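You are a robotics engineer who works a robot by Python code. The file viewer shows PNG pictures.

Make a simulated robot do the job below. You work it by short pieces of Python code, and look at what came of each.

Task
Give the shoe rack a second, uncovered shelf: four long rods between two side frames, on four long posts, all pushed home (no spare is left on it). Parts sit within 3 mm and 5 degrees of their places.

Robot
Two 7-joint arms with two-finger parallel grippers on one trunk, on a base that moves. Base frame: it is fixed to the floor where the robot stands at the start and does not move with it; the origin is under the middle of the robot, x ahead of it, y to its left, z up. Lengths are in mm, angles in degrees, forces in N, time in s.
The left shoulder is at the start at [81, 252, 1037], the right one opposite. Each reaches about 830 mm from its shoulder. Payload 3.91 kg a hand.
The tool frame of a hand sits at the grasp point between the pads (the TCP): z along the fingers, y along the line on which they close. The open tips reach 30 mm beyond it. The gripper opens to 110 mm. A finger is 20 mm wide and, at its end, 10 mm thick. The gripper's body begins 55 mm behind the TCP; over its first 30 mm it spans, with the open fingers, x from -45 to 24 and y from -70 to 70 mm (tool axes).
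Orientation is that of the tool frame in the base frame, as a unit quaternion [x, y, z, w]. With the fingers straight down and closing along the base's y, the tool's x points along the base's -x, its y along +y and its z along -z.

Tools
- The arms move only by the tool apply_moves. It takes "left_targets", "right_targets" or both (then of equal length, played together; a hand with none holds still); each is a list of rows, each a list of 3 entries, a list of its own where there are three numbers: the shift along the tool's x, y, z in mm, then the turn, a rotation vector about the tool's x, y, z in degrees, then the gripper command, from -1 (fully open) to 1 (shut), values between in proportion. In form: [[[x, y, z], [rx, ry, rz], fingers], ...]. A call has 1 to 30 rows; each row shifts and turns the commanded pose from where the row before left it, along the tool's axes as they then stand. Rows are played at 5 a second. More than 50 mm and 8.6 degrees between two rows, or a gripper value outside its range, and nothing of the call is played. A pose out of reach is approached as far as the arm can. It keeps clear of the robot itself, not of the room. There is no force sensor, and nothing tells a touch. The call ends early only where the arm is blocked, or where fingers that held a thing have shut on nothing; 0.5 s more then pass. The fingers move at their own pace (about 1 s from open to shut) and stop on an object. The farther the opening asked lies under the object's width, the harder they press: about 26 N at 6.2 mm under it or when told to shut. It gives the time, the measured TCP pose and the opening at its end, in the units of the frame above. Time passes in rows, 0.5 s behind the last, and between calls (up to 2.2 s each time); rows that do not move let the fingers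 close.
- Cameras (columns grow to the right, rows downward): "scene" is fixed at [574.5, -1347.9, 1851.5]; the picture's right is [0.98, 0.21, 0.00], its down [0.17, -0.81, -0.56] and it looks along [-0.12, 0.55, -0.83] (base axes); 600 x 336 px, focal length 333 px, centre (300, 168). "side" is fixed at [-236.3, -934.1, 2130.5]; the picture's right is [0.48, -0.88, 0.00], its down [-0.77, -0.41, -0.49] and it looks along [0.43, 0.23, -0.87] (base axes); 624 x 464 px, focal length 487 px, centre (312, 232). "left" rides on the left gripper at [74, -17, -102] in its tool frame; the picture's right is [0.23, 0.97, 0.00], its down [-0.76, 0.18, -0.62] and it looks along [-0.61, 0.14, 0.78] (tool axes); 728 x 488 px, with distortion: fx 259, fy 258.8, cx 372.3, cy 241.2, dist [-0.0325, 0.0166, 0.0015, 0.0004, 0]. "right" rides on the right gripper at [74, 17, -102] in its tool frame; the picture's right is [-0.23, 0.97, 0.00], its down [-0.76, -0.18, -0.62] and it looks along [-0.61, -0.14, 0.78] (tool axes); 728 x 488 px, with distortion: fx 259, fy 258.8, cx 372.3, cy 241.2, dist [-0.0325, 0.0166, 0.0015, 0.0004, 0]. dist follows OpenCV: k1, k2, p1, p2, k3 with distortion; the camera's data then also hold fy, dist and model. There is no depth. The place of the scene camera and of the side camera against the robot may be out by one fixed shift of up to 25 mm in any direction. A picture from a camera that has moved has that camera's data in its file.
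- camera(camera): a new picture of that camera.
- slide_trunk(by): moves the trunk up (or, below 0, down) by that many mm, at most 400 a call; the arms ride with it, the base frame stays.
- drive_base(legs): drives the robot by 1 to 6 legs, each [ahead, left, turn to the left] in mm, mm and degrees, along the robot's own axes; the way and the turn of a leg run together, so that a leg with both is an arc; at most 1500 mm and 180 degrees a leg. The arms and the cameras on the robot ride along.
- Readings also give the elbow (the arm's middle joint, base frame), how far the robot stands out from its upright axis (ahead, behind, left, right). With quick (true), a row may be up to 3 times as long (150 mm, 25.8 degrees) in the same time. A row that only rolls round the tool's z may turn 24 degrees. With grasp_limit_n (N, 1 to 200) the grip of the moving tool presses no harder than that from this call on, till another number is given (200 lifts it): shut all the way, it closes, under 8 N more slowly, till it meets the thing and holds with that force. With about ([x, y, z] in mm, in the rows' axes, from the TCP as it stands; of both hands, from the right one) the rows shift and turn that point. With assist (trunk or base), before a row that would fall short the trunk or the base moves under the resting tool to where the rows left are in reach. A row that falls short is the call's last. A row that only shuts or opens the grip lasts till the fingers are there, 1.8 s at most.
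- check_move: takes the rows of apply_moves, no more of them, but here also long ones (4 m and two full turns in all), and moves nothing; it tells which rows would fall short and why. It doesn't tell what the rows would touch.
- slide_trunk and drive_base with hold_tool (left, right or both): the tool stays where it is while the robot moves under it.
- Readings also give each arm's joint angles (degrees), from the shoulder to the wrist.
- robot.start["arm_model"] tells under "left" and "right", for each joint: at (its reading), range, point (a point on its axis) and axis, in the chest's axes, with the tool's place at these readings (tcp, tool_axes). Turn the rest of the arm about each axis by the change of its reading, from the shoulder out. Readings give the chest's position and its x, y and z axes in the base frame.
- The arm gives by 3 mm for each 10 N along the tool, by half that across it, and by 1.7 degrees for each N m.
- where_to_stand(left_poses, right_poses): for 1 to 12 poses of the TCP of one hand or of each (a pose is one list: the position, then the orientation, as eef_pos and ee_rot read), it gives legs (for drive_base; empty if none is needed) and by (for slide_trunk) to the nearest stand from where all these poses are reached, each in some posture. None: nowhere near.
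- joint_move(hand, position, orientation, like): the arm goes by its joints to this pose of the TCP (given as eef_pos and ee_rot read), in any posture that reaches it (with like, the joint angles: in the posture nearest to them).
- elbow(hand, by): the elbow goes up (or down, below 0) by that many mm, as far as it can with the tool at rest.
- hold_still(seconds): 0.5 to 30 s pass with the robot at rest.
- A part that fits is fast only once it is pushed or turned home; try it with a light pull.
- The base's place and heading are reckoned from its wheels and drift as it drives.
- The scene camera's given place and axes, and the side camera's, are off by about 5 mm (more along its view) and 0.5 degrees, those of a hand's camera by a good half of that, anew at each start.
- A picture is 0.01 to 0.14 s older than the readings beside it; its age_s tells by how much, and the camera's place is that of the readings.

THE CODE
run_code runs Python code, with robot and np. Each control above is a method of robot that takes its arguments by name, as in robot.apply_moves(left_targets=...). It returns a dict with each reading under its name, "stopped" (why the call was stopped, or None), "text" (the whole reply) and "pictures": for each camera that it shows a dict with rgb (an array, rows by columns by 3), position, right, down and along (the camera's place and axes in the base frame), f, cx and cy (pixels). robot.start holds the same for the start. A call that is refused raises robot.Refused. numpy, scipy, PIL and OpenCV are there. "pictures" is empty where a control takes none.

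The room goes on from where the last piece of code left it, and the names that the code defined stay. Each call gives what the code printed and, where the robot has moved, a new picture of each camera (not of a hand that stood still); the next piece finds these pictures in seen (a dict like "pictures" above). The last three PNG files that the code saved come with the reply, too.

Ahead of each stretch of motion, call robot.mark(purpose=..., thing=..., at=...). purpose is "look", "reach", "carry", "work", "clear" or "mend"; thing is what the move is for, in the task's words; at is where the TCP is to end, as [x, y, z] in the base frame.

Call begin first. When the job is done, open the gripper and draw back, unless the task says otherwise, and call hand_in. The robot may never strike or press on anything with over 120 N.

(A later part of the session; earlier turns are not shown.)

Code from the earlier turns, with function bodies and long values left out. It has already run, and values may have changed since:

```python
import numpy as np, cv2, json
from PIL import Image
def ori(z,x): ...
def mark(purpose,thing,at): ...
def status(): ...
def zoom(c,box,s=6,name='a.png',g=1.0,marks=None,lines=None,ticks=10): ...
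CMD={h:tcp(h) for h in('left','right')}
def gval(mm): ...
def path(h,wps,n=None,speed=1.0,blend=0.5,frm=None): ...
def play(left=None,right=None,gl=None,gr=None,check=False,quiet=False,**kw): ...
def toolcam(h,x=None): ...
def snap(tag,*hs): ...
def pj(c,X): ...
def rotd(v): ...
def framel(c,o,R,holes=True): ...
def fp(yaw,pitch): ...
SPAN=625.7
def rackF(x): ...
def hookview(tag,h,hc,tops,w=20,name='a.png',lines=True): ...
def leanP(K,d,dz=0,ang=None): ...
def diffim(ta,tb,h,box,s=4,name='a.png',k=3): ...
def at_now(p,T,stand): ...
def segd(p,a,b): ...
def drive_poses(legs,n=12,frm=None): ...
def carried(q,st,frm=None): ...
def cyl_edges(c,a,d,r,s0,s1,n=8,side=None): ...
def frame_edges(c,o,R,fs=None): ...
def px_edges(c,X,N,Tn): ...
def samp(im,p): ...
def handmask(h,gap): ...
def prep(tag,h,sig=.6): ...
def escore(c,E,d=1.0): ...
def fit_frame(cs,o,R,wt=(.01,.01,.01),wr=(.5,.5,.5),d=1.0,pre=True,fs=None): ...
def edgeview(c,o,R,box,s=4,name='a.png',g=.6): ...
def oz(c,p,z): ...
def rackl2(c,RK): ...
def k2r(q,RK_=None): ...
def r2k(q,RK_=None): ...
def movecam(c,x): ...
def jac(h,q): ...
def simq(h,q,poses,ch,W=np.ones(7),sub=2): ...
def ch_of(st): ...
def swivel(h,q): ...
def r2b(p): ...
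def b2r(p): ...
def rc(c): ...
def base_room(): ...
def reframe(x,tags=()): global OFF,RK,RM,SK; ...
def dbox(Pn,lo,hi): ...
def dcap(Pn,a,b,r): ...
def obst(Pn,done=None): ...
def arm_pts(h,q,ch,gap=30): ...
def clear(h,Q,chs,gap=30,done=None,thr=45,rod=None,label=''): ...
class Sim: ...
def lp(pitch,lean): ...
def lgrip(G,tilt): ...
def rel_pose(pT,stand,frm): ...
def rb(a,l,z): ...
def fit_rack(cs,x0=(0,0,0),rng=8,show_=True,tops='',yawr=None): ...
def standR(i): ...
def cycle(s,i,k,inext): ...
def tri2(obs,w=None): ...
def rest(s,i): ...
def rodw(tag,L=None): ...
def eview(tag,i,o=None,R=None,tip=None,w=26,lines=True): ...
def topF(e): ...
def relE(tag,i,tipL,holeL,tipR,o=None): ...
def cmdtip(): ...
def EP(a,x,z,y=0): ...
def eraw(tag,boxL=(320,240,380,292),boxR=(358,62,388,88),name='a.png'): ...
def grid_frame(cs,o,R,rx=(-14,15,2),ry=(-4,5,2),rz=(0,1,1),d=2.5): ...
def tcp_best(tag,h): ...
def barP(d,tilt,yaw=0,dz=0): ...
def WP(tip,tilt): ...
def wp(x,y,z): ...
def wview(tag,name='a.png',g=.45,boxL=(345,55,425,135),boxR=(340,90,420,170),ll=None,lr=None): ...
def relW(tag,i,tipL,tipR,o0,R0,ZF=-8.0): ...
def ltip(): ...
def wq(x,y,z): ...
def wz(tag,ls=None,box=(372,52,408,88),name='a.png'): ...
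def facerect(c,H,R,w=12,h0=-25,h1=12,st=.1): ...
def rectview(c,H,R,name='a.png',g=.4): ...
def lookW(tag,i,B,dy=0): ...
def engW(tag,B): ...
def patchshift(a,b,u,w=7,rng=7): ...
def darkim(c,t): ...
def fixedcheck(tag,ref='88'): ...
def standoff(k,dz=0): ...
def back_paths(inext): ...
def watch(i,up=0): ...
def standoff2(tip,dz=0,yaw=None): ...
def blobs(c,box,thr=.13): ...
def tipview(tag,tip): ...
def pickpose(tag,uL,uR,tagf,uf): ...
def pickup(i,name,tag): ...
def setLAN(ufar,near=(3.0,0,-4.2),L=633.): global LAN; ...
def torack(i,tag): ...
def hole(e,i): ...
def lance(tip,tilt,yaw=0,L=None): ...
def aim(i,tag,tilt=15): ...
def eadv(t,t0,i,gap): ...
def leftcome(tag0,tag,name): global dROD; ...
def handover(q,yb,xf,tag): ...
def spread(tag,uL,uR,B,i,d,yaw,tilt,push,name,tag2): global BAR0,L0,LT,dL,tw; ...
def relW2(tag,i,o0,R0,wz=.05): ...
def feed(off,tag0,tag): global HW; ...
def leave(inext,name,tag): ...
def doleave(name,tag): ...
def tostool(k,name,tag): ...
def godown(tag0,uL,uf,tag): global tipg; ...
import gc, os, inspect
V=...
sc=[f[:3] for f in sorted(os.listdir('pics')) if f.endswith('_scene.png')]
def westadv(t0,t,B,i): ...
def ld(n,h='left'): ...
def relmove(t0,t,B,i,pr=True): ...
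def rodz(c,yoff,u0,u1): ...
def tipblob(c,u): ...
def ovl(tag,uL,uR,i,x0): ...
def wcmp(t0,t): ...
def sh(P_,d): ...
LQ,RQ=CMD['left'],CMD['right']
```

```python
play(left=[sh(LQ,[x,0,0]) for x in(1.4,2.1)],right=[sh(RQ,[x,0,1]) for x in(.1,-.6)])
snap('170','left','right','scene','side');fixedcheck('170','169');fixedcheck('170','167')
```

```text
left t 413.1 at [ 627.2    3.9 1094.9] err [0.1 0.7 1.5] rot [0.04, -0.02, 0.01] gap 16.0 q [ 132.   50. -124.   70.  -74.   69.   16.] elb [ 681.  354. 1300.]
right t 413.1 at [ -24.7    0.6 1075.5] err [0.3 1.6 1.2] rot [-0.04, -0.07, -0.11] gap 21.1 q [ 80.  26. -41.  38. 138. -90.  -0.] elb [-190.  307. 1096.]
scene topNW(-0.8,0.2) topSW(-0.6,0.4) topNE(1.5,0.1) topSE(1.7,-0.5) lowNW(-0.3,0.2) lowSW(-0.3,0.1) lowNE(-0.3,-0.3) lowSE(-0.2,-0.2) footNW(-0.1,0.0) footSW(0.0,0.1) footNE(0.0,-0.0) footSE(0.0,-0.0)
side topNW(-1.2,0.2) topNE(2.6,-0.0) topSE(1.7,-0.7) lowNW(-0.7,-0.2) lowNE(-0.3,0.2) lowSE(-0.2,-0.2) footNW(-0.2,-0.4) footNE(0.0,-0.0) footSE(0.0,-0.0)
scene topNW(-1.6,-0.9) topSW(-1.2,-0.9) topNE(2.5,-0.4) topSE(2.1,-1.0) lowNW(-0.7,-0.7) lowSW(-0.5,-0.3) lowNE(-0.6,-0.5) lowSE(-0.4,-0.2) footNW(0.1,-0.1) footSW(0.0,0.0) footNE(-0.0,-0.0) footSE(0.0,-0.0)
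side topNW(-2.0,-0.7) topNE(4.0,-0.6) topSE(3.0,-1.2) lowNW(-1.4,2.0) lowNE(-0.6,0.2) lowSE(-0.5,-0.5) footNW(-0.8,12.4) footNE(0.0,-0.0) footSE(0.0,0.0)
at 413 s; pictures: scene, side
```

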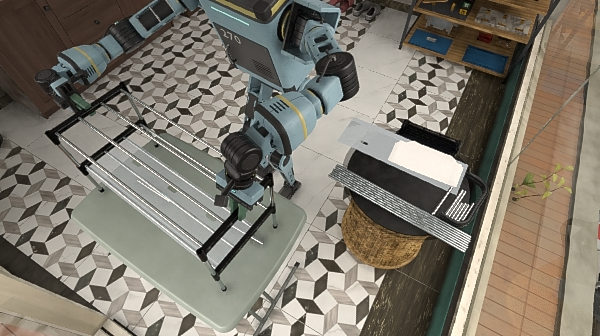

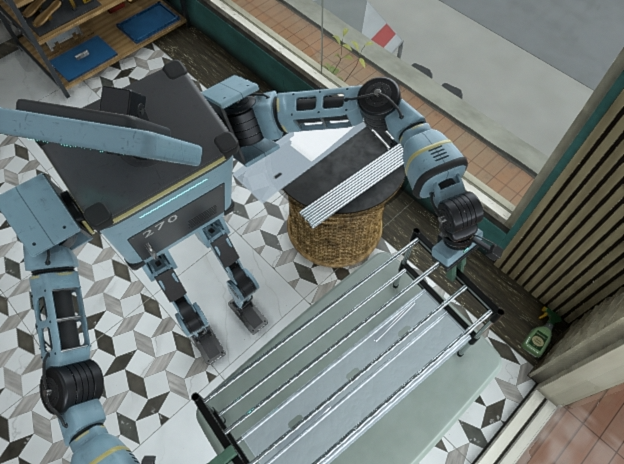

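```python
for n in [k for k in sc if 376<=int(k)<=500]:
    V['tmp']={h:ld(n,h) for h in('scene','side') if os.path.exists('pics/%s_%s.png'%(n,h))}
    if len(V['tmp'])==2: print(n);fixedcheck('tmp')
```

```text
SE(-0.0,0.0) footNW(-0.0,-0.0) footNE(0.0,0.0) footSE(0.0,0.0)
398
scene topNW(0.0,-0.0) topSW(0.0,0.0) topNE(-0.0,0.0) topSE(-0.0,0.0) lowNW(-0.0,-0.0) lowSW(-0.0,0.0) lowNE(0.0,0.0) lowSE(-0.0,-0.0) footNW(-0.0,0.0) footSW(0.0,0.0) footNE(-0.0,0.0) footSE(0.0,0.0)
side topNW(-0.0,0.0) topNE(0.0,-0.0) topSE(0.0,0.0) lowNW(0.0,0.0) lowNE(0.0,-0.0) lowSE(-0.0,0.0) footNW(0.0,-0.0) footNE(-0.0,0.0) footSE(0.0,-0.0)
402
scene topNW(-0.0,-0.0) topSW(0.0,0.0) topNE(0.0,-0.0) topSE(-0.0,0.0) lowNW(0.1,0.2) lowSW(-0.0,0.0) lowNE(-0.0,0.0) lowSE(-0.0,0.0) footNW(-0.0,0.0) footSW(0.0,0.0) footNE(0.0,0.0) footSE(0.0,0.0)
side topNW(-0.0,-0.0) topNE(-0.1,0.1) topSE(-0.0,0.0) lowNW(-0.1,-0.1) lowNE(-0.0,0.0) lowSE(-0.0,0.0) footNW(0.0,0.0) footNE(0.0,-0.1) footSE(-0.0,0.0)
407
scene topNW(-0.0,-0.1) topSW(-0.0,0.0) topNE(0.0,-0.0) topSE(-0.0,0.0) lowNW(0.1,0.2) lowSW(0.0,-0.0) lowNE(-0.0,0.0) lowSE(0.0,-0.0) footNW(0.0,-0.0) footSW(-0.0,-0.0) footNE(0.0,0.0) footSE(0.0,0.0)
side topNW(0.1,-0.0) topNE(0.0,-0.1) topSE(-0.0,0.0) lowNW(-0.1,-0.1) lowNE(-0.0,-0.0) lowSE(-0.0,0.0) footNW(0.0,0.0) footNE(-0.0,-0.0) footSE(0.0,0.0)
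411
scene topNW(-0.3,0.8) topSW(-0.1,-0.1) topNE(-1.0,2.0) topSE(-0.1,-0.1) lowNW(0.0,-0.5) lowSW(-0.2,-0.1) lowNE(-0.2,-0.1) lowSE(0.0,-0.1) footNW(-0.4,-0.3) footSW(0.1,-0.0) footNE(-0.1,-0.3) footSE(-0.2,-0.2)
side topNW(-0.1,-0.1) topNE(-0.1,0.2) topSE(-0.3,-0.5) lowNW(0.2,-23.2) lowNE(-0.0,0.7) lowSE(-0.1,-0.2) footNW(-0.1,-0.8) footNE(1.6,-2.2) footSE(-0.1,0.0)
415
scene topNW(-0.1,-0.0) topSW(-0.0,-0.1) topNE(-1.0,2.0) topSE(-0.1,-0.1) lowNW(-0.1,-1.5) lowSW(-0.1,-0.1) lowNE(-0.2,-0.1) lowSE(-0.0,-0.1) footNW(-0.4,-0.3) footSW(0.1,-0.1) footNE(-0.2,-0.3) footSE(-0.2,-0.2)
side topNW(-0.1,-0.1) topNE(0.1,0.6) topSE(-0.2,-0.5) lowNW(-0.6,19.8) lowNE(-0.1,0.0) lowSE(-0.1,-0.2) footNW(0.1,-20.2) footNE(-0.1,-0.2) footSE(-0.1,0.0)
419
scene topNW(0.1,0.1) topSW(0.1,-0.1) topNE(4.9,0.3) topSE(5.7,-0.3) lowNW(-0.1,-1.3) lowSW(0.1,-0.2) lowNE(-0.1,-0.8) lowSE(-0.0,0.0) footNW(-0.3,-0.3) footSW(0.1,-0.1) footNE(-0.2,-0.3) footSE(-0.2,-0.2)
side topNW(0.2,-0.2) topNE(14.7,3.9) topSE(4.6,-1.0) lowNW(-0.1,24.7) lowNE(0.2,0.3) lowSE(0.2,-0.2) footNW(0.4,-23.9) footNE(-0.1,-0.4) footSE(-0.1,0.1)
423
scene topNW(0.4,0.0) topSW(0.5,-0.1) topNE(7.2,-1.3) topSE(7.5,-1.5) lowNW(1.0,-0.0) lowSW(0.4,-0.1) lowNE(-0.0,-0.8) lowSE(0.1,0.0) footNW(-0.3,-0.2) footSW(0.1,-0.0) footNE(-0.2,-0.3) footSE(-0.2,-0.2)
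side topNW(0.5,-0.1) topNE(15.7,3.2) topSE(8.0,-1.3) lowNW(0.4,-0.6) lowNE(0.2,0.1) lowSE(0.2,-0.0) footNW(0.5,16.2) footNE(-0.1,-0.1) footSE(-0.1,0.0)
427
scene topNW(2.1,0.1) topSW(2.5,-0.1) topNE(15.4,-2.5) topSE(15.7,-2.0) lowNW(1.9,-0.3) lowSW(1.2,-0.2) lowNE(0.8,-1.9) lowSE(1.2,-0.2) footNW(-0.2,-0.1) footSW(0.1,-0.1) footNE(-0.1,-0.3) footSE(-0.2,-0.2)
side topNW(3.0,-0.2) topNE(15.7,0.6) topSE(16.7,-2.0) lowNW(2.7,-1.0) lowNE(1.1,0.1) lowSE(1.6,-0.4) footNW(2.5,18.4) footNE(-0.1,-0.1) footSE(-0.0,-0.1)
431
scene topNW(-21.5,11.0) topSW(0.1,-0.1) topNE(9.3,-0.8) topSE(10.2,-1.6) lowNW(-1.0,-0.1) lowSW(0.2,-0.1) lowNE(-0.1,-0.9) lowSE(-0.0,0.0) footNW(-0.4,-0.3) footSW(0.1,-0.1) footNE(-0.2,-0.3) footSE(-0.2,-0.2)
side topNW(0.1,-0.2) topNE(10.5,-0.6) topSE(10.9,-1.6) lowNW(0.0,-0.4) lowNE(0.1,0.1) lowSE(0.0,-0.2) footNW(0.1,16.1) footNE(-0.0,-0.0) footSE(-0.1,0.1)
434
scene topNW(-20.6,13.4) topSW(0.1,-0.1) topNE(9.1,0.1) topSE(10.0,-0.5) lowNW(-0.1,-0.8) lowSW(0.2,-0.1) lowNE(0.1,-0.9) lowSE(0.1,-0.1) footNW(-0.3,-0.3) footSW(0.1,-0.1) footNE(-0.2,-0.3) footSE(-0.2,-0.2)
side topNW(0.1,-0.2) topNE(9.5,0.2) topSE(10.6,-1.1) lowNW(0.1,-0.5) lowNE(0.1,-0.0) lowSE(0.2,-0.2) footNW(0.2,18.8) footNE(-0.0,-0.1) footSE(-0.1,0.0)
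438
scene topNW(-19.9,12.8) topSW(0.1,-0.1) topNE(9.4,0.7) topSE(10.3,0.7) lowNW(-0.9,-0.1) lowSW(0.2,-0.1) lowNE(0.2,-0.8) lowSE(-0.0,0.5) footNW(-0.3,-0.2) footSW(0.1,-0.1) footNE(-0.2,-0.3) footSE(-0.2,-0.2)
side topNW(0.1,-0.2) topNE(10.8,1.4) topSE(12.2,0.5) lowNW(0.0,-0.1) lowNE(0.3,0.4) lowSE(0.1,0.5) footNW(0.1,16.2) footNE(-0.1,-0.1) footSE(-0.1,0.0)
443
scene topNW(-6.5,-0.6) topSW(-7.7,0.6) topNE(10.7,1.0) topSE(11.1,0.9) lowNW(0.2,-0.5) lowSW(0.4,-0.2) lowNE(0.7,-0.5) lowSE(0.3,0.5) footNW(-0.3,-0.2) footSW(0.1,-0.0) footNE(-0.3,-0.3) footSE(-0.2,-0.2)
side topNW(-6.6,0.8) topNE(10.9,1.8) topSE(11.8,0.8) lowNW(10.4,-18.2) lowNE(0.4,0.4) lowSE(0.1,0.5) footNW(0.3,-1.0) footNE(-0.0,-0.0) footSE(-0.1,0.0)
447
scene topNW(-6.1,-0.8) topSW(-7.7,0.7) topNE(11.1,0.4) topSE(11.7,0.1) lowNW(1.5,-0.6) lowSW(0.6,-0.2) lowNE(1.2,-0.5) lowSE(0.4,0.4) footNW(0.1,0.3) footSW(0.1,-0.0) footNE(-0.2,-0.3) footSE(-0.2,-0.2)
side topNW(-6.8,0.8) topNE(11.9,1.0) topSE(12.4,-0.4) lowNW(11.1,-19.6) lowNE(0.6,0.2) lowSE(0.3,0.5) footNW(1.1,-2.7) footNE(-0.1,-0.1) footSE(-0.1,-0.0)
451
scene topNW(-6.8,-0.7) topSW(-7.7,0.8) topNE(8.4,1.1) topSE(8.7,0.8) lowNW(1.0,-0.6) lowSW(-0.2,-0.1) lowNE(-0.0,-0.7) lowSE(-0.1,0.4) footNW(-0.2,0.6) footSW(0.0,-0.1) footNE(-0.2,-0.3) footSE(-0.2,-0.2)
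side topNW(-6.8,0.8) topNE(9.6,1.3) topSE(9.3,0.7) lowNW(10.3,-18.2) lowNE(0.1,0.1) lowSE(-0.1,0.4) footNW(-0.0,-0.8) footNE(-0.1,-0.1) footSE(-0.1,0.1)
455
scene topNW(-7.1,-0.9) topSW(-7.2,1.3) topNE(-1.1,3.8) topSE(0.1,2.1) lowNW(-0.1,-0.7) lowSW(-0.3,-0.1) lowNE(-0.2,0.1) lowSE(-0.3,0.1) footNW(-0.5,-0.1) footSW(0.2,-0.0) footNE(-0.2,-0.3) footSE(-0.2,-0.2)
side topNW(-6.8,0.8) topNE(0.8,2.5) topSE(0.4,1.7) lowNW(10.3,-18.5) lowNE(-0.3,0.0) lowSE(-0.4,0.4) footNW(0.1,-1.1) footNE(-0.0,-0.0) footSE(-0.1,0.1)
460
scene topNW(-5.6,-1.6) topSW(-5.3,0.2) topNE(-4.3,4.3) topSE(-2.0,2.3) lowNW(-0.5,-0.8) lowSW(-0.6,-0.1) lowNE(-0.5,-0.2) lowSE(-0.8,0.3) footNW(-0.2,0.6) footSW(0.1,-0.0) footNE(-0.2,-0.3) footSE(-0.2,-0.2)
side topNW(-4.3,-0.1) topNE(-2.9,2.8) topSE(-1.9,2.4) lowNW(-2.9,-1.5) lowNE(-0.9,0.2) lowSE(-0.9,0.3) footNW(-1.1,-3.6) footNE(-0.0,-0.0) footSE(-0.1,0.1)
468
scene topNW(-0.8,-0.2) topSW(-1.0,-0.1) topNE(-0.3,1.5) topSE(0.5,0.2) lowNW(0.0,-0.5) lowSW(-0.3,-0.1) lowNE(-0.0,-0.3) lowSE(-0.1,-0.1) footNW(-0.4,0.2) footSW(0.1,-0.1) footNE(-0.1,-0.2) footSE(-0.2,-0.2)
side topNW(-1.3,-0.0) topNE(1.1,0.5) topSE(0.4,0.1) lowNW(-1.0,0.6) lowNE(-0.0,0.0) lowSE(-0.2,0.1) footNW(-0.7,-0.4) footNE(-0.1,-0.1) footSE(-0.1,0.1)
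472
scene topNW(-0.8,-0.1) topSW(-0.5,0.2) topNE(1.0,0.0) topSE(0.6,0.4) lowNW(-0.4,0.5) lowSW(-0.1,0.0) lowNE(0.2,0.0) lowSE(-0.1,0.1) footNW(0.2,0.1) footSW(-0.0,-0.0) footNE(-0.1,0.0) footSE(0.1,0.1)
side topNW(-1.4,0.1) topNE(1.1,0.4) topSE(0.3,0.4) lowNW(-1.0,0.4) lowNE(0.1,0.1) lowSE(-0.1,0.5) footNW(-0.5,0.4) footNE(-0.1,0.1) footSE(0.0,0.0)
477
scene topNW(-0.8,-0.1) topSW(-0.5,0.2) topNE(1.0,0.1) topSE(0.6,0.4) lowNW(-0.4,0.4) lowSW(-0.0,0.0) lowNE(0.3,0.0) lowSE(-0.1,0.1) footNW(0.2,0.2) footSW(0.0,-0.0) footNE(-0.0,0.1) footSE(0.1,0.0)
side topNW(-1.5,0.2) topNE(1.0,0.4) topSE(0.2,0.4) lowNW(-1.0,0.4) lowNE(0.1,0.1) lowSE(-0.1,0.5) footNW(-0.6,0.4) footNE(0.0,-0.0) footSE(0.1,0.1)
481
scene topNW(-0.8,-0.2) topSW(-0.5,0.2) topNE(1.0,0.2) topSE(0.6,0.4) lowNW(-0.4,0.3) lowSW(-0.1,0.0) lowNE(0.3,0.0) lowSE(-0.1,0.1) footNW(0.2,0.2) footSW(0.0,0.0) footNE(-0.0,0.1) footSE(0.1,0.0)
side topNW(-1.5,0.2) topNE(0.9,0.7) topSE(0.2,0.4) lowNW(-1.0,0.3) lowNE(0.1,0.1) lowSE(-0.1,0.5) footNW(-0.6,0.4) footNE(-0.1,0.1) footSE(0.1,0.1)
490
scene topNW(-0.8,-0.1) topSW(-0.5,0.2) topNE(1.0,0.1) topSE(0.6,0.4) lowNW(-0.5,0.5) lowSW(-0.1,0.0) lowNE(0.2,0.1) lowSE(-0.1,0.1) footNW(0.1,0.1) footSW(0.0,0.0) footNE(-0.0,0.1) footSE(0.1,0.0)
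side topNW(-1.5,0.1) topNE(1.0,0.5) topSE(0.4,0.4) lowNW(-1.0,0.3) lowNE(0.1,0.1) lowSE(-0.1,0.5) footNW(-0.5,0.4) footNE(-0.1,0.1) footSE(0.1,0.1)
495
scene topNW(-0.8,-0.1) topSW(-1.0,-0.1) topNE(0.2,0.8) topSE(0.4,0.3) lowNW(0.0,-0.5) lowSW(-0.3,-0.1) lowNE(0.0,-0.3) lowSE(-0.2,-0.1) footNW(5.6,-47.9) footSW(0.1,-0.1) footNE(-0.1,-0.3) footSE(-0.2,-0.2)
side topNW(-1.3,-0.0) topNE(1.2,0.3) topSE(0.3,0.0) lowNW(-0.9,0.6) lowNE(-0.0,0.0) lowSE(-0.3,0.1) footNW(-0.5,-0.0) footNE(-0.0,0.0) footSE(-0.1,0.1)
at 413 s; pictures: none, as the robot has not moved
```

```python
play(left=[sh(LQ,[-x,-.3,-z]) for x,z in((0,0),(2,.5),(5,1.5),(8,2.5),(10,3),(10,3))],right=[sh(RQ,[x,-.3,-z]) for x,z in((2,-.7),(4.5,0),(7.5,.6),(10.5,1.2),(12.3,1.5),(12.3,1.5))])
snap('171','left','right','scene','side');fixedcheck('171','168')
play(left=[sh(LQ,[-x,-.3,-z]) for x,z in((7.5,2.2),(4,1.2),(1.8,.7))],right=[sh(RQ,[x,-.3,-z]) for x,z in((9.7,1),(6,.3),(3.7,-.2))])
snap('172','left','right','scene','side');fixedcheck('172','168');fixedcheck('172')
```

```text
left t 414.6 at [ 623.3    4.7 1092. ] err [8.3 1.9 1.6] rot [0.17, -0.89, 0.12] gap 16.1 q [ 132.   49. -124.   70.  -75.   69.   18.] elb [ 679.  355. 1302.]
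right t 414.6 at [ -22.7   -0.4 1075.1] err [-10.6   0.9   3.3] rot [-0.07, -0.43, -0.33] gap 21.2 q [ 80.  26. -41.  38. 137. -90.   0.] elb [-189.  310. 1093.]
scene topNW(-0.5,-0.6) topSW(0.5,-0.7) topNE(-0.1,-0.5) topSE(0.4,-0.4) lowNW(-0.3,-0.5) lowSW(0.1,-0.3) lowNE(-0.1,-0.0) lowSE(0.3,-0.2) footNW(0.2,-0.2) footSW(0.0,-0.0) footNE(0.0,0.0) footSE(0.0,0.1)
side topNW(-0.8,-0.7) topNE(-0.6,-0.5) topSE(0.6,-0.3) lowNW(-0.3,-0.6) lowNE(0.1,-0.0) lowSE(0.1,-0.1) footNW(0.0,-0.5) footNE(0.0,0.0) footSE(-0.0,0.0)
left t 415.5 at [ 624.2    2.8 1092.1] err [ 1.  -0.1 -0.6] rot [0.15, -0.06, 0.11] gap 16.0 q [ 132.   50. -123.   70.  -75.   69.   17.] elb [ 679.  356. 1302.]
right t 415.5 at [ -22.7   -1.4 1074. ] err [-2.  -0.1  0.5] rot [-0.08, -0.14, -0.51] gap 21.2 q [ 79.  26. -41.  38. 137. -90.   0.] elb [-194.  306. 1093.]
scene topNW(-0.7,-1.4) topSW(0.4,-1.8) topNE(-0.1,-1.3) topSE(0.1,-1.3) lowNW(-0.5,-0.9) lowSW(-0.5,-0.5) lowNE(-0.3,0.0) lowSE(-0.5,0.2) footNW(0.4,-0.3) footSW(0.0,-0.0) footNE(0.0,0.0) footSE(0.1,0.1)
side topNW(-0.7,-1.5) topNE(-0.3,-1.0) topSE(0.6,-1.6) lowNW(-0.6,-0.3) lowNE(-0.3,-0.2) lowSE(-0.4,-0.6) footNW(-0.5,-0.2) footNE(-0.0,0.0) footSE(0.0,0.0)
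scene topNW(-0.7,2.0) topSW(0.1,-0.9) topNE(-1.4,0.9) topSE(0.0,-0.4) lowNW(0.6,-0.1) lowSW(0.2,-0.3) lowNE(0.7,-0.0) lowSE(0.7,-0.1) footNW(0.3,0.2) footSW(0.1,-0.1) footNE(-0.2,-0.3) footSE(-0.0,-0.1)
side topNW(0.2,-0.4) topNE(0.1,1.3) topSE(0.3,-0.6) lowNW(0.3,-0.6) lowNE(0.5,-0.2) lowSE(0.3,-1.5) footNW(0.5,4.8) footNE(-0.1,-0.1) footSE(0.0,-0.1)
at 416 s; pictures: scene, side
```

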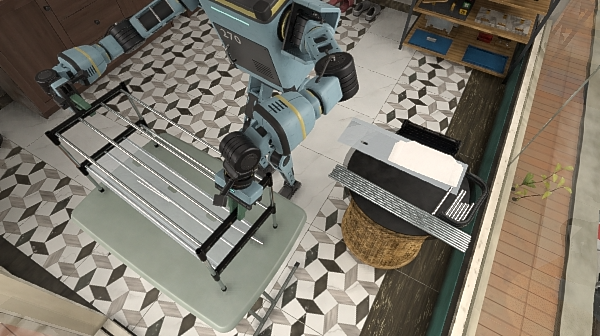

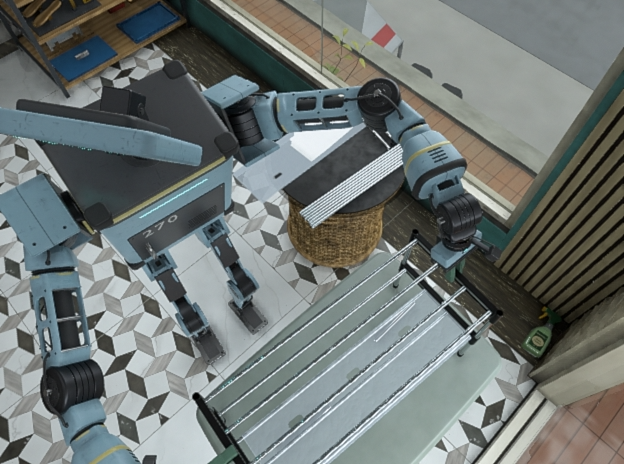

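```python
pl,Tl=CMD['left'];pr,Tr=CMD['right']
TF=rotd([0,0,-15])@rotd([-70,0,0])@ori(np.array([0,0,-1.]),np.array([0,-1.,0.]))
L_=[(pl,Tl)]*4+path('left',[(pl-Tl[:,2]*55,Tl),(np.array([735,215,1130.]),TF)],speed=.6,blend=.35)
R_=[(pr,Tr)]*4+path('right',[(pr-Tr[:,2]*45,Tr),(np.array([-150,190,1060.]),fp(-5,5))],n=len(L_)-4,blend=.35)
s=Sim();s.move('left',None,poses=L_,gap=46);s.move('right',None,poses=R_,gap=46)
t=play(left=L_,right=R_,check=True)
for h,P_ in(('left',L_[-1]),('right',R_[-1])):
    c=toolcam(h);c['position']=P_[0]+P_[1]@c['position']
    for k in('right','down','along'): c[k]=P_[1]@c[k]
    print(h,[np.round(pj(c,np.array([x_,y_,z_]))[0]).astype(int).tolist() for x_ in(0,SPAN) for y_ in(133,-133) for z_ in(1076,905)])
```

```text
left 19 q [155, 124, -118, 117, -83, 47, -23] sw 47 lim [] min|q6| 47 dq 9 {'E:finger': (8, 4), 'rod2:finger': (25, 3), 'rod1:finger': (21, 3), 'rod3:finger': (35, 11)}
 right 19 q [40, 66, -25, 90, 153, -76, 1] sw 65 lim [(5, 11)] min|q6| 76 dq 9 {'W:finger': (8, 4), 'rod2:finger': (31, 0), 'rod1:finger': (29, 0)}
every row is in reach
left [[819, 186], [669, 242], [676, 90], [596, 155], [455, 182], [400, 262], [393, 41], [369, 140]]
right [[409, 175], [263, 202], [431, 310], [337, 317], [400, 60], [342, 76], [413, 149], [365, 158]]
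at 416 s; pictures: scene, side
```

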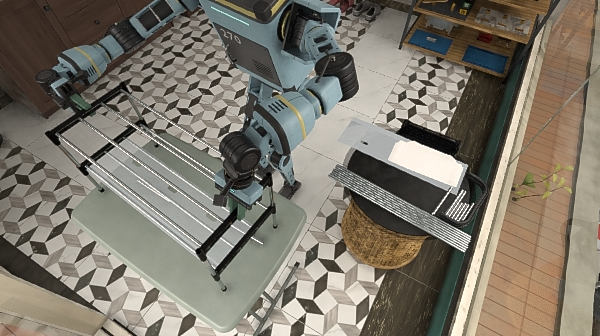

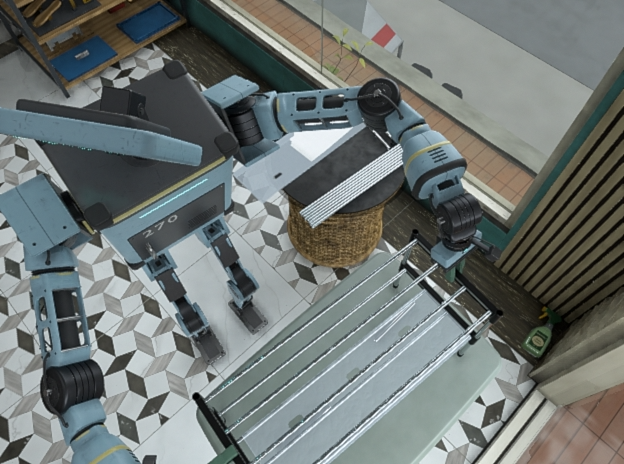

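```python
R_=[(pr,Tr)]*4+path('right',[(pr-Tr[:,2]*45,Tr),(np.array([-150,170,1050.]),fp(-22,10))],n=len(L_)-4,blend=.35)
s=Sim();s.move('right',None,poses=R_,gap=46)
mark('clear','shoe rack with its second shelf',L_[-1][0])
gs=[gval(44)]*10+[-1]*(len(L_)-10)
play(left=L_,right=R_,gl=gs,gr=gs)
snap('173','left','right','scene','side');fixedcheck('173');status()
```

```text
right 19 q [31, 72, -21, 100, 152, -53, 3] sw 72 lim [(5, 12)] min|q6| 53 dq 11 {'W:finger': (8, 4), 'rod2:finger': (31, 0), 'rod1:finger': (29, 0)}
left t 420.2 at [ 735.1  217.3 1128.6] err [ 0.1  2.3 -1.4] rot [-0.25, -0.02, 0.26] gap 109.8 q [ 148.  123. -116.  118.  -82.   41.  -23.] elb [ 745.  684. 1105.]
right t 420.2 at [-150.7  169.1 1050.8] err [-0.7 -0.9  0.8] rot [0.2, 0.09, 0.02] gap 110.2 q [ 24.  66. -10.  99. 142. -58.  10.] elb [-356.  548. 1082.]
scene topNW(-1.5,2.6) topSW(-0.9,0.2) topNE(-1.3,0.9) topSE(-0.4,0.0) lowNW(-0.5,0.1) lowSW(-0.3,-0.0) lowNE(0.5,-0.0) lowSE(0.4,-0.3) footNW(0.1,0.1) footSW(0.1,0.0) footNE(-0.2,-0.3) footSE(-0.1,-0.1)
side topNW(0.1,0.4) topNE(0.2,1.4) topSE(-0.5,-0.2) lowNW(0.0,-0.5) lowNE(0.5,-0.1) lowSE(0.1,-1.2) footNW(-0.1,-0.5) footNE(-0.1,-0.0) footSE(0.0,-0.0)
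t 420.2 base [194.3 618.  -91.4] trunk [-471.0, 43.0] out [480.0, 280.0, 655.0, 625.0]
left [ 735.1  217.3 1128.6] z [-0.239, -0.91, -0.338] x [-0.087, -0.327, 0.941] gap 109.8 q [ 148.  123. -116.  118.  -82.   41.  -23.] elb [ 745.  684. 1105.]
right [-150.7  169.1 1050.8] z [0.913, -0.368, -0.176] x [0.374, 0.927, 0.003] gap 110.2 q [ 24.  66. -10.  99. 142. -58.  10.] elb [-356.  548. 1082.]
at 420 s; pictures: scene, right, left, side
```

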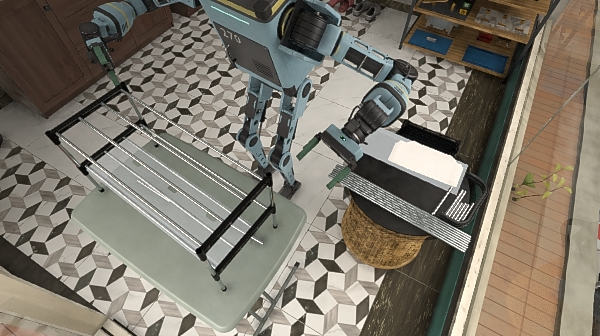

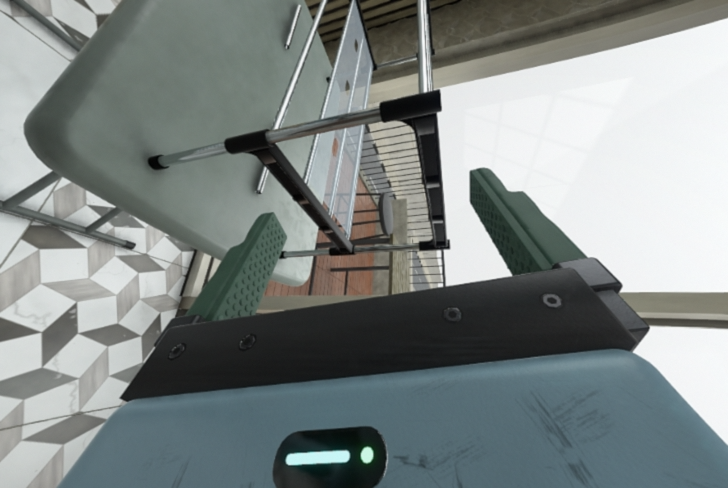

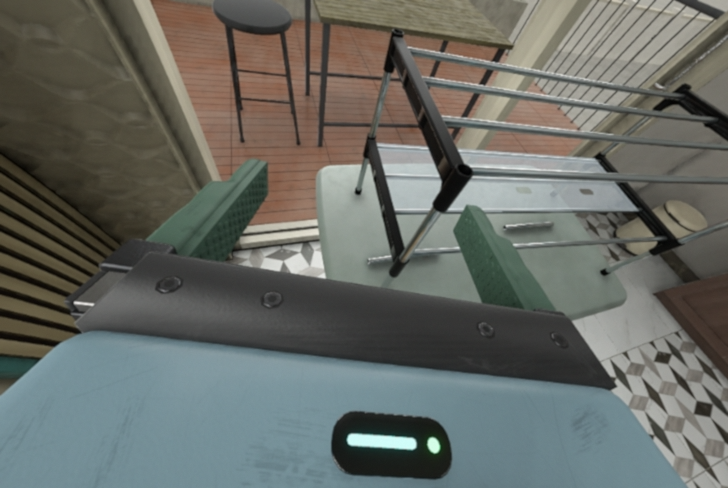

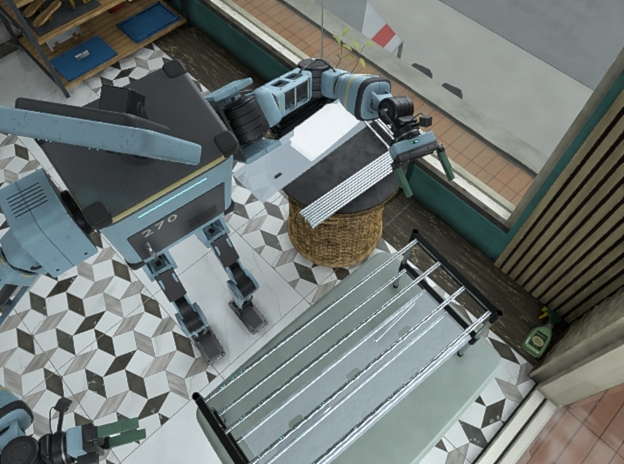

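```python
cl,cr=prep('173','left'),prep('173','right')
for e,c,nm,box,sc_ in(('W',cr,'a.png',(130,0,480,290),4),('E',cl,'b.png',(330,10,728,300),4)):
    x=fit_rack([c],rng=6,tops='WE');F_=rackF(x[:3]);o,R=F_[e];o=o+[0,0,x[3]]
    Bl=fit_frame([c],o,R,wt=(.03,.03,.01),wr=(1,1,1));Bt=fit_frame([c],o+[0,0,170.3],R,wt=(.03,.03,.01),wr=(1,1,1))
    print(e,'top - lower',Bt[0]-Bl[0],'turn',np.round(Bt[2][3:]-Bl[2][3:],1))
    for s_ in(1,-1): print('  tube',(Bt[0]+Bt[1][:,0]*133*s_)-(Bl[0]+Bl[1][:,0]*133*s_))
    ln=[]
    for e2 in'WE':
        for dz in(0,170.3): ln+=framel(c,F_[e2][0]+[0,0,x[3]+dz],F_[e2][1],holes=False) if (e2==e or e=='E') else []
    zoom(c,box,sc_,nm,.6,lines=ln,ticks=50)
Image.fromarray(np.hstack([zoom(V['173']['scene'],(30,60,330,336),3,None,.8,ticks=50),zoom(ld('000','scene'),(30,60,330,336),3,None,.8,ticks=50)])).save('c.png')
```

```text
rack [-0.62, -1.39, -0.11, 1.0] score 59.5 was 42.1
W top - lower [ -1.4   1.6 169.6] turn [0.3 0.2 0.1]
  tube [ -0.9   1.6 169.9]
  tube [ -1.8   1.6 169.3]
rack [-0.67, 1.53, -0.12, 0.19] score 60.6 was 55.4
E top - lower [  0.5   0.2 171.7] turn [ 0.  -0.1 -0. ]
  tube [  0.7   0.2 171.7]
  tube [  0.3   0.2 171.7]
at 420 s; pictures: a.png, b.png, c.png
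```

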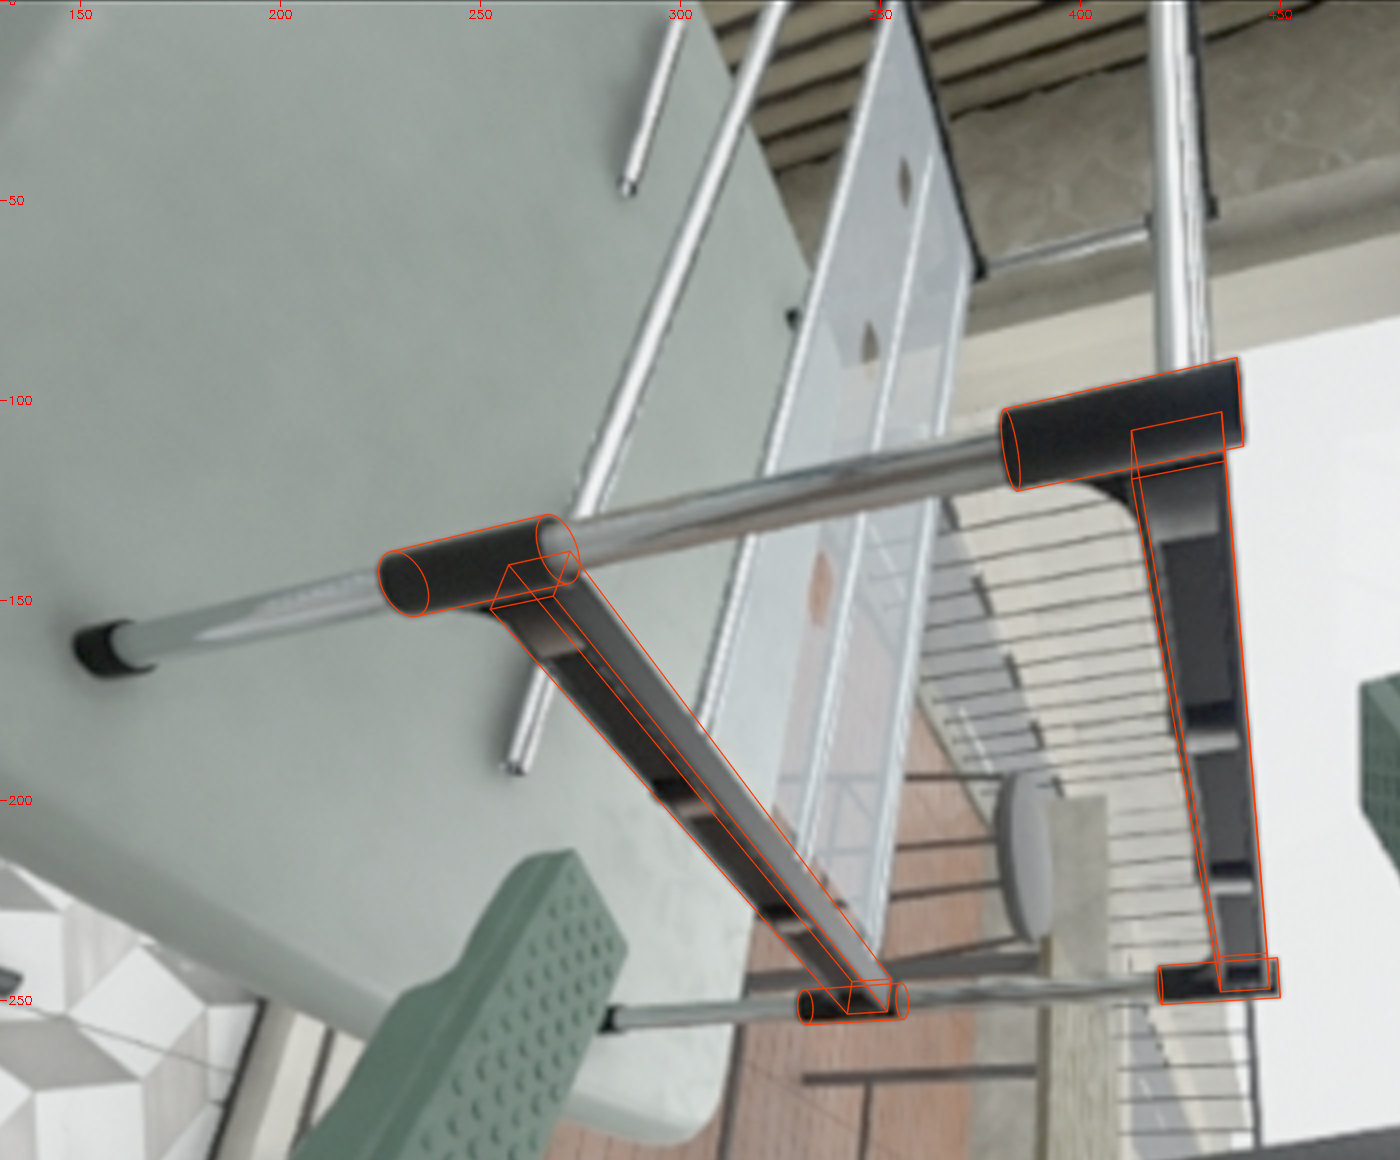

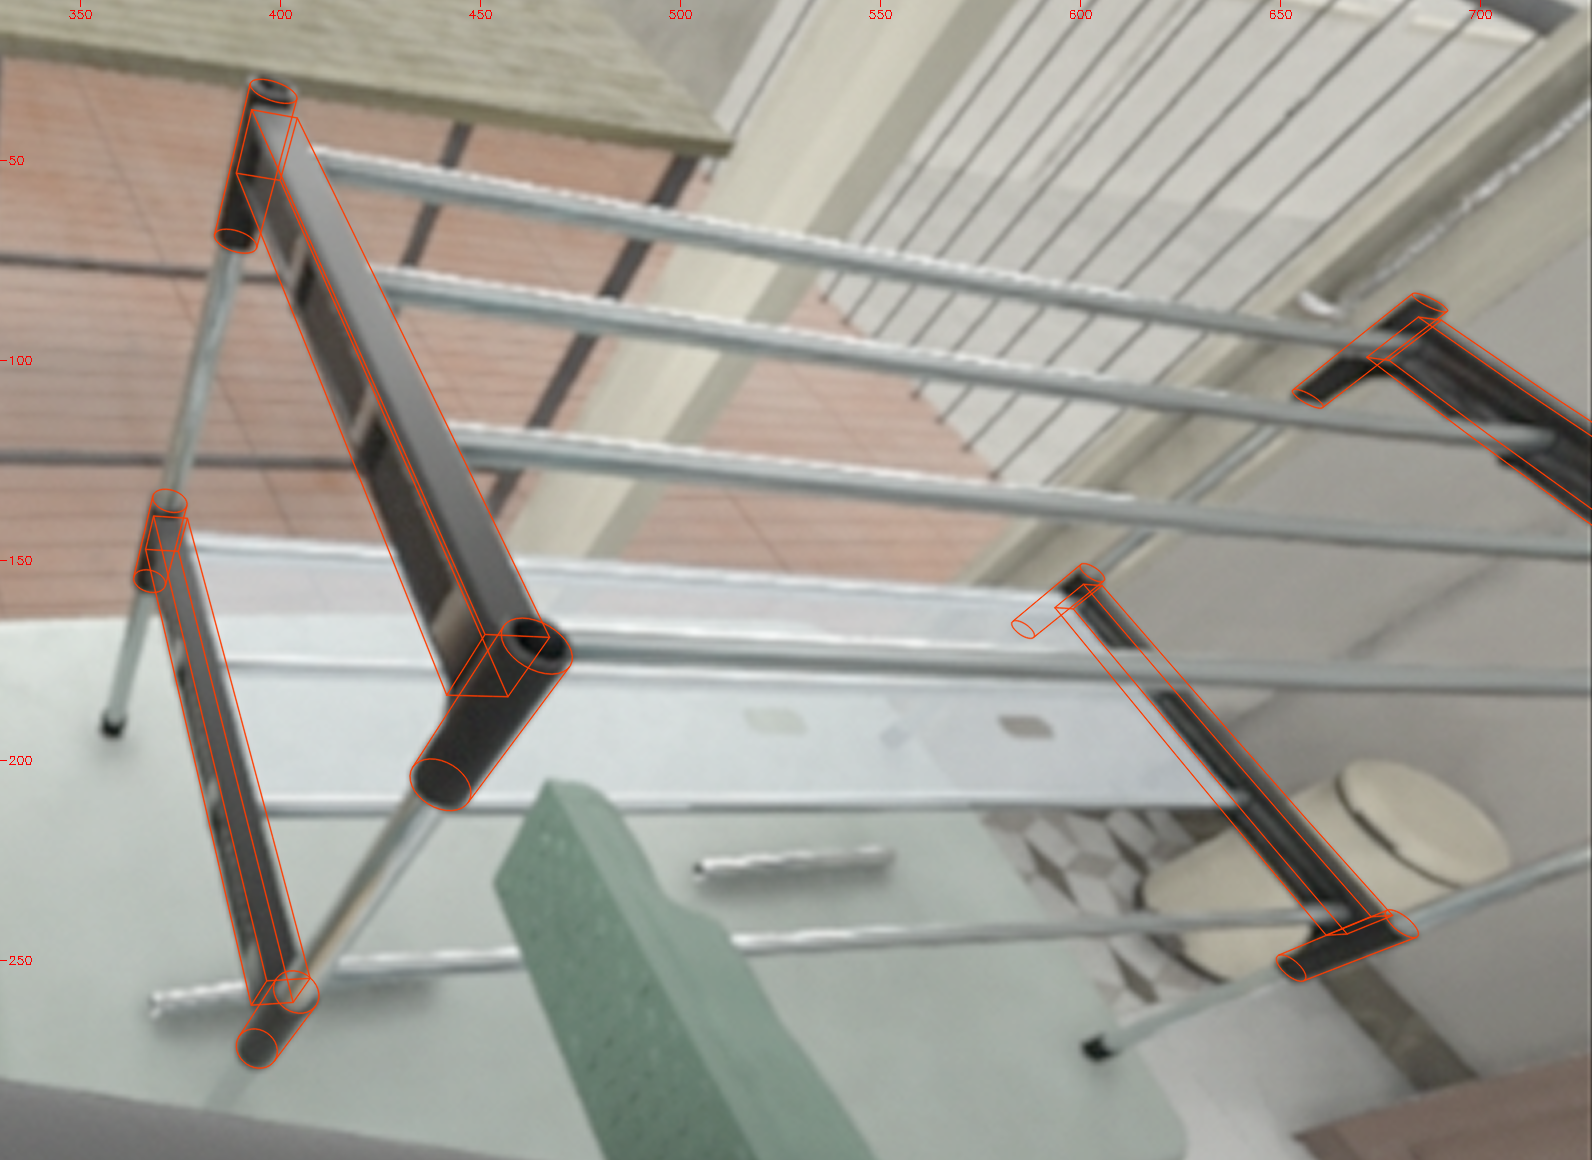

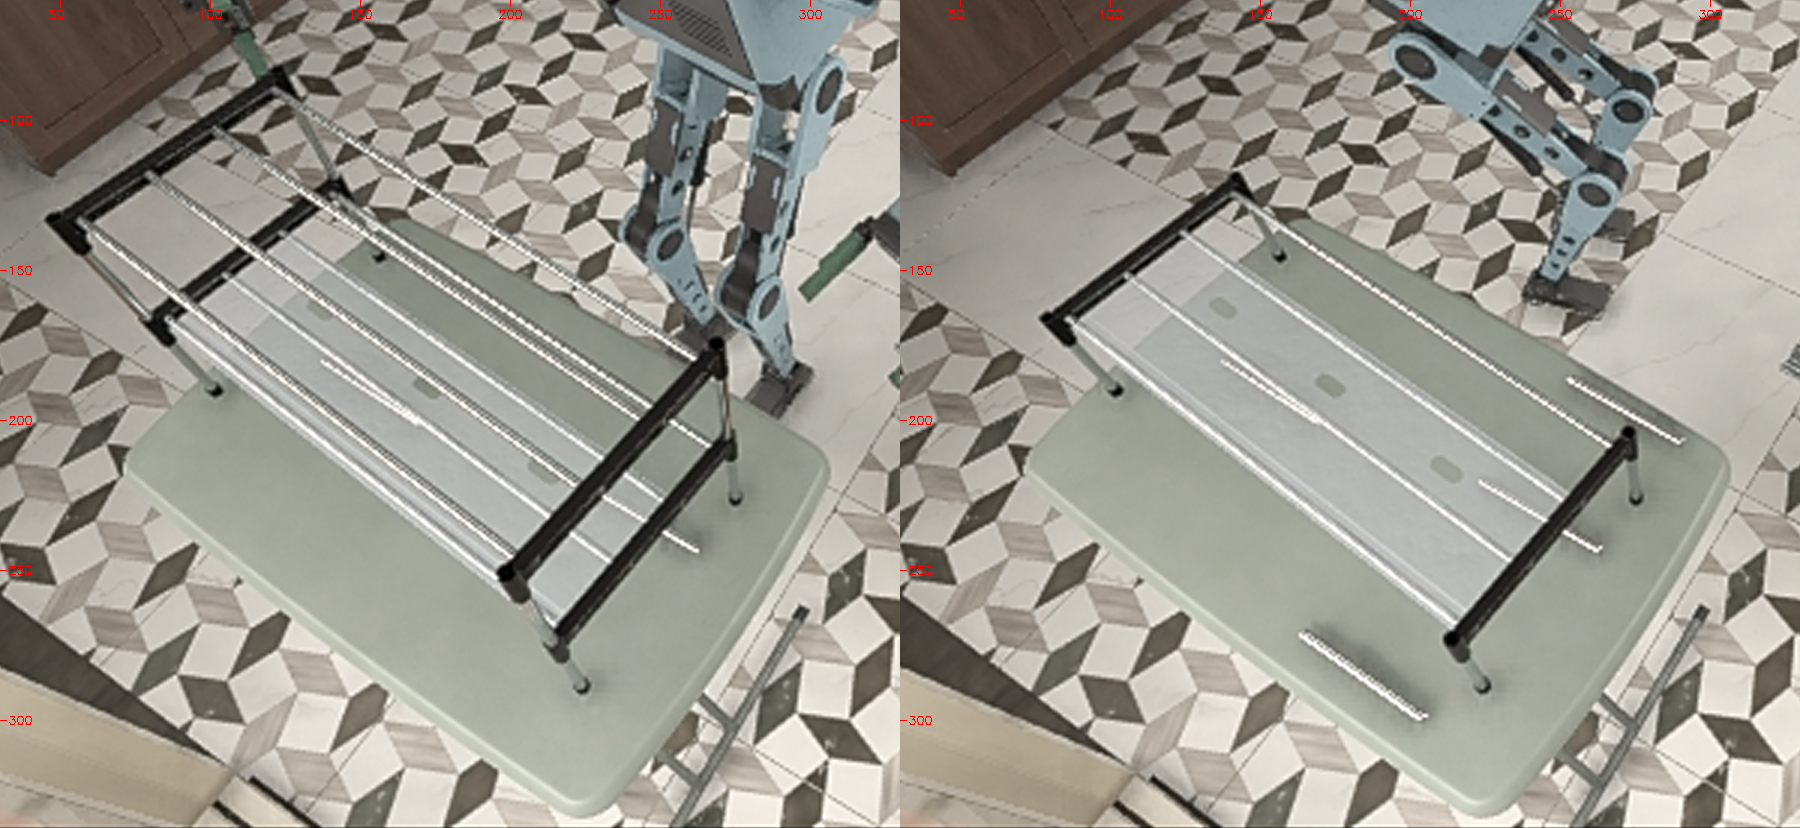

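```python
Image.fromarray(np.hstack([zoom(V['173']['scene'],(310,90,510,290),4,None,.8,ticks=50),zoom(ld('000','scene'),(310,90,510,290),4,None,.8,ticks=50)])).save('a.png')
Image.fromarray(np.hstack([zoom(V['173']['side'],(170,60,624,464),2,None,.8,ticks=50),zoom(ld('000','side'),(170,60,624,464),2,None,.8,ticks=50)])).save('b.png')
snap('174','scene','side');fixedcheck('174','173')
```

```text
scene topNW(0.0,0.0) topSW(-0.0,0.0) topNE(-0.0,0.0) topSE(-0.0,0.0) lowNW(-0.0,-0.0) lowSW(-0.0,-0.0) lowNE(-0.0,0.0) lowSE(-0.0,-0.0) footNW(0.0,-0.0) footSW(-0.0,0.0) footNE(-0.0,-0.0) footSE(0.0,0.1)
side topNW(0.0,-0.0) topNE(-0.0,0.0) topSE(-0.0,0.0) lowNW(-0.0,-0.0) lowNE(0.0,-0.0) lowSE(0.0,0.0) footNW(0.0,-0.0) footNE(0.0,-0.0) footSE(-0.0,-0.1)
at 420 s; pictures: a.png, b.png
```

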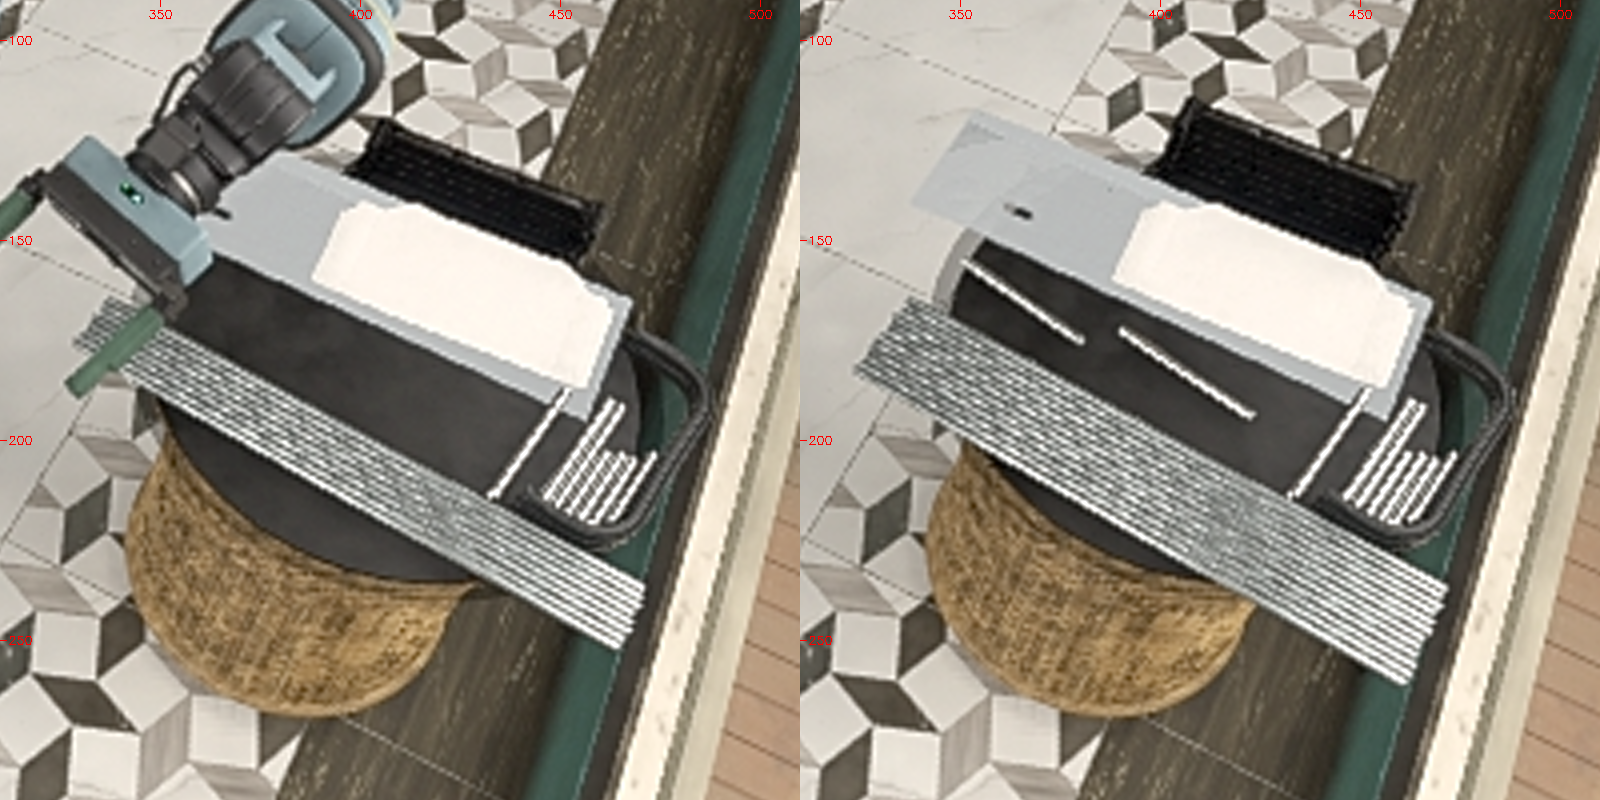

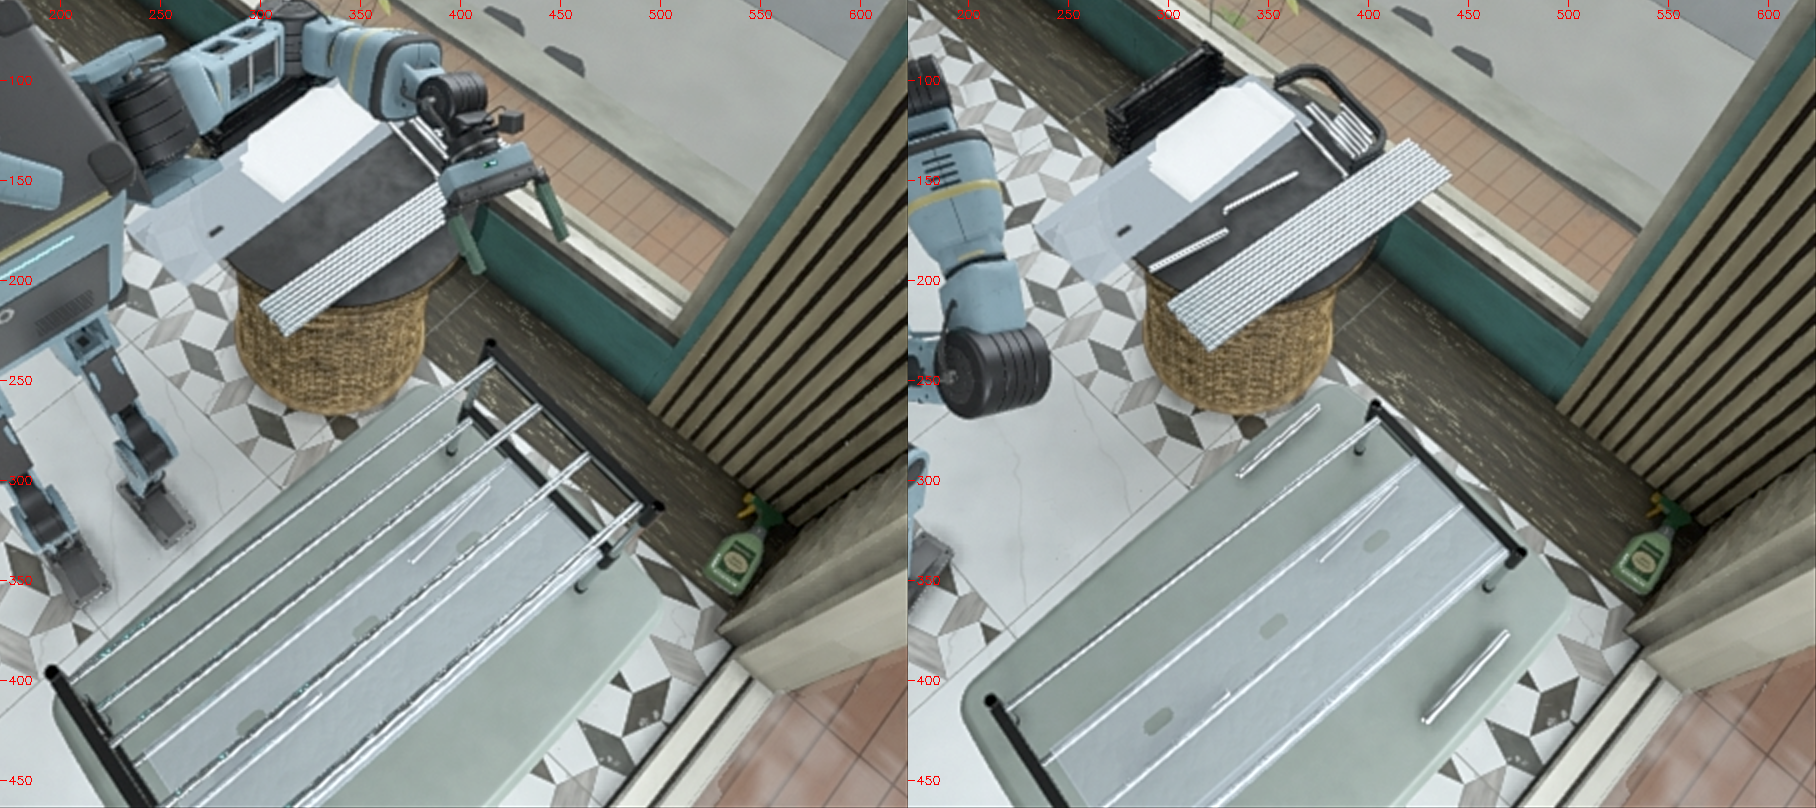

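Request:
hand_in()

```text
Handed in.
```

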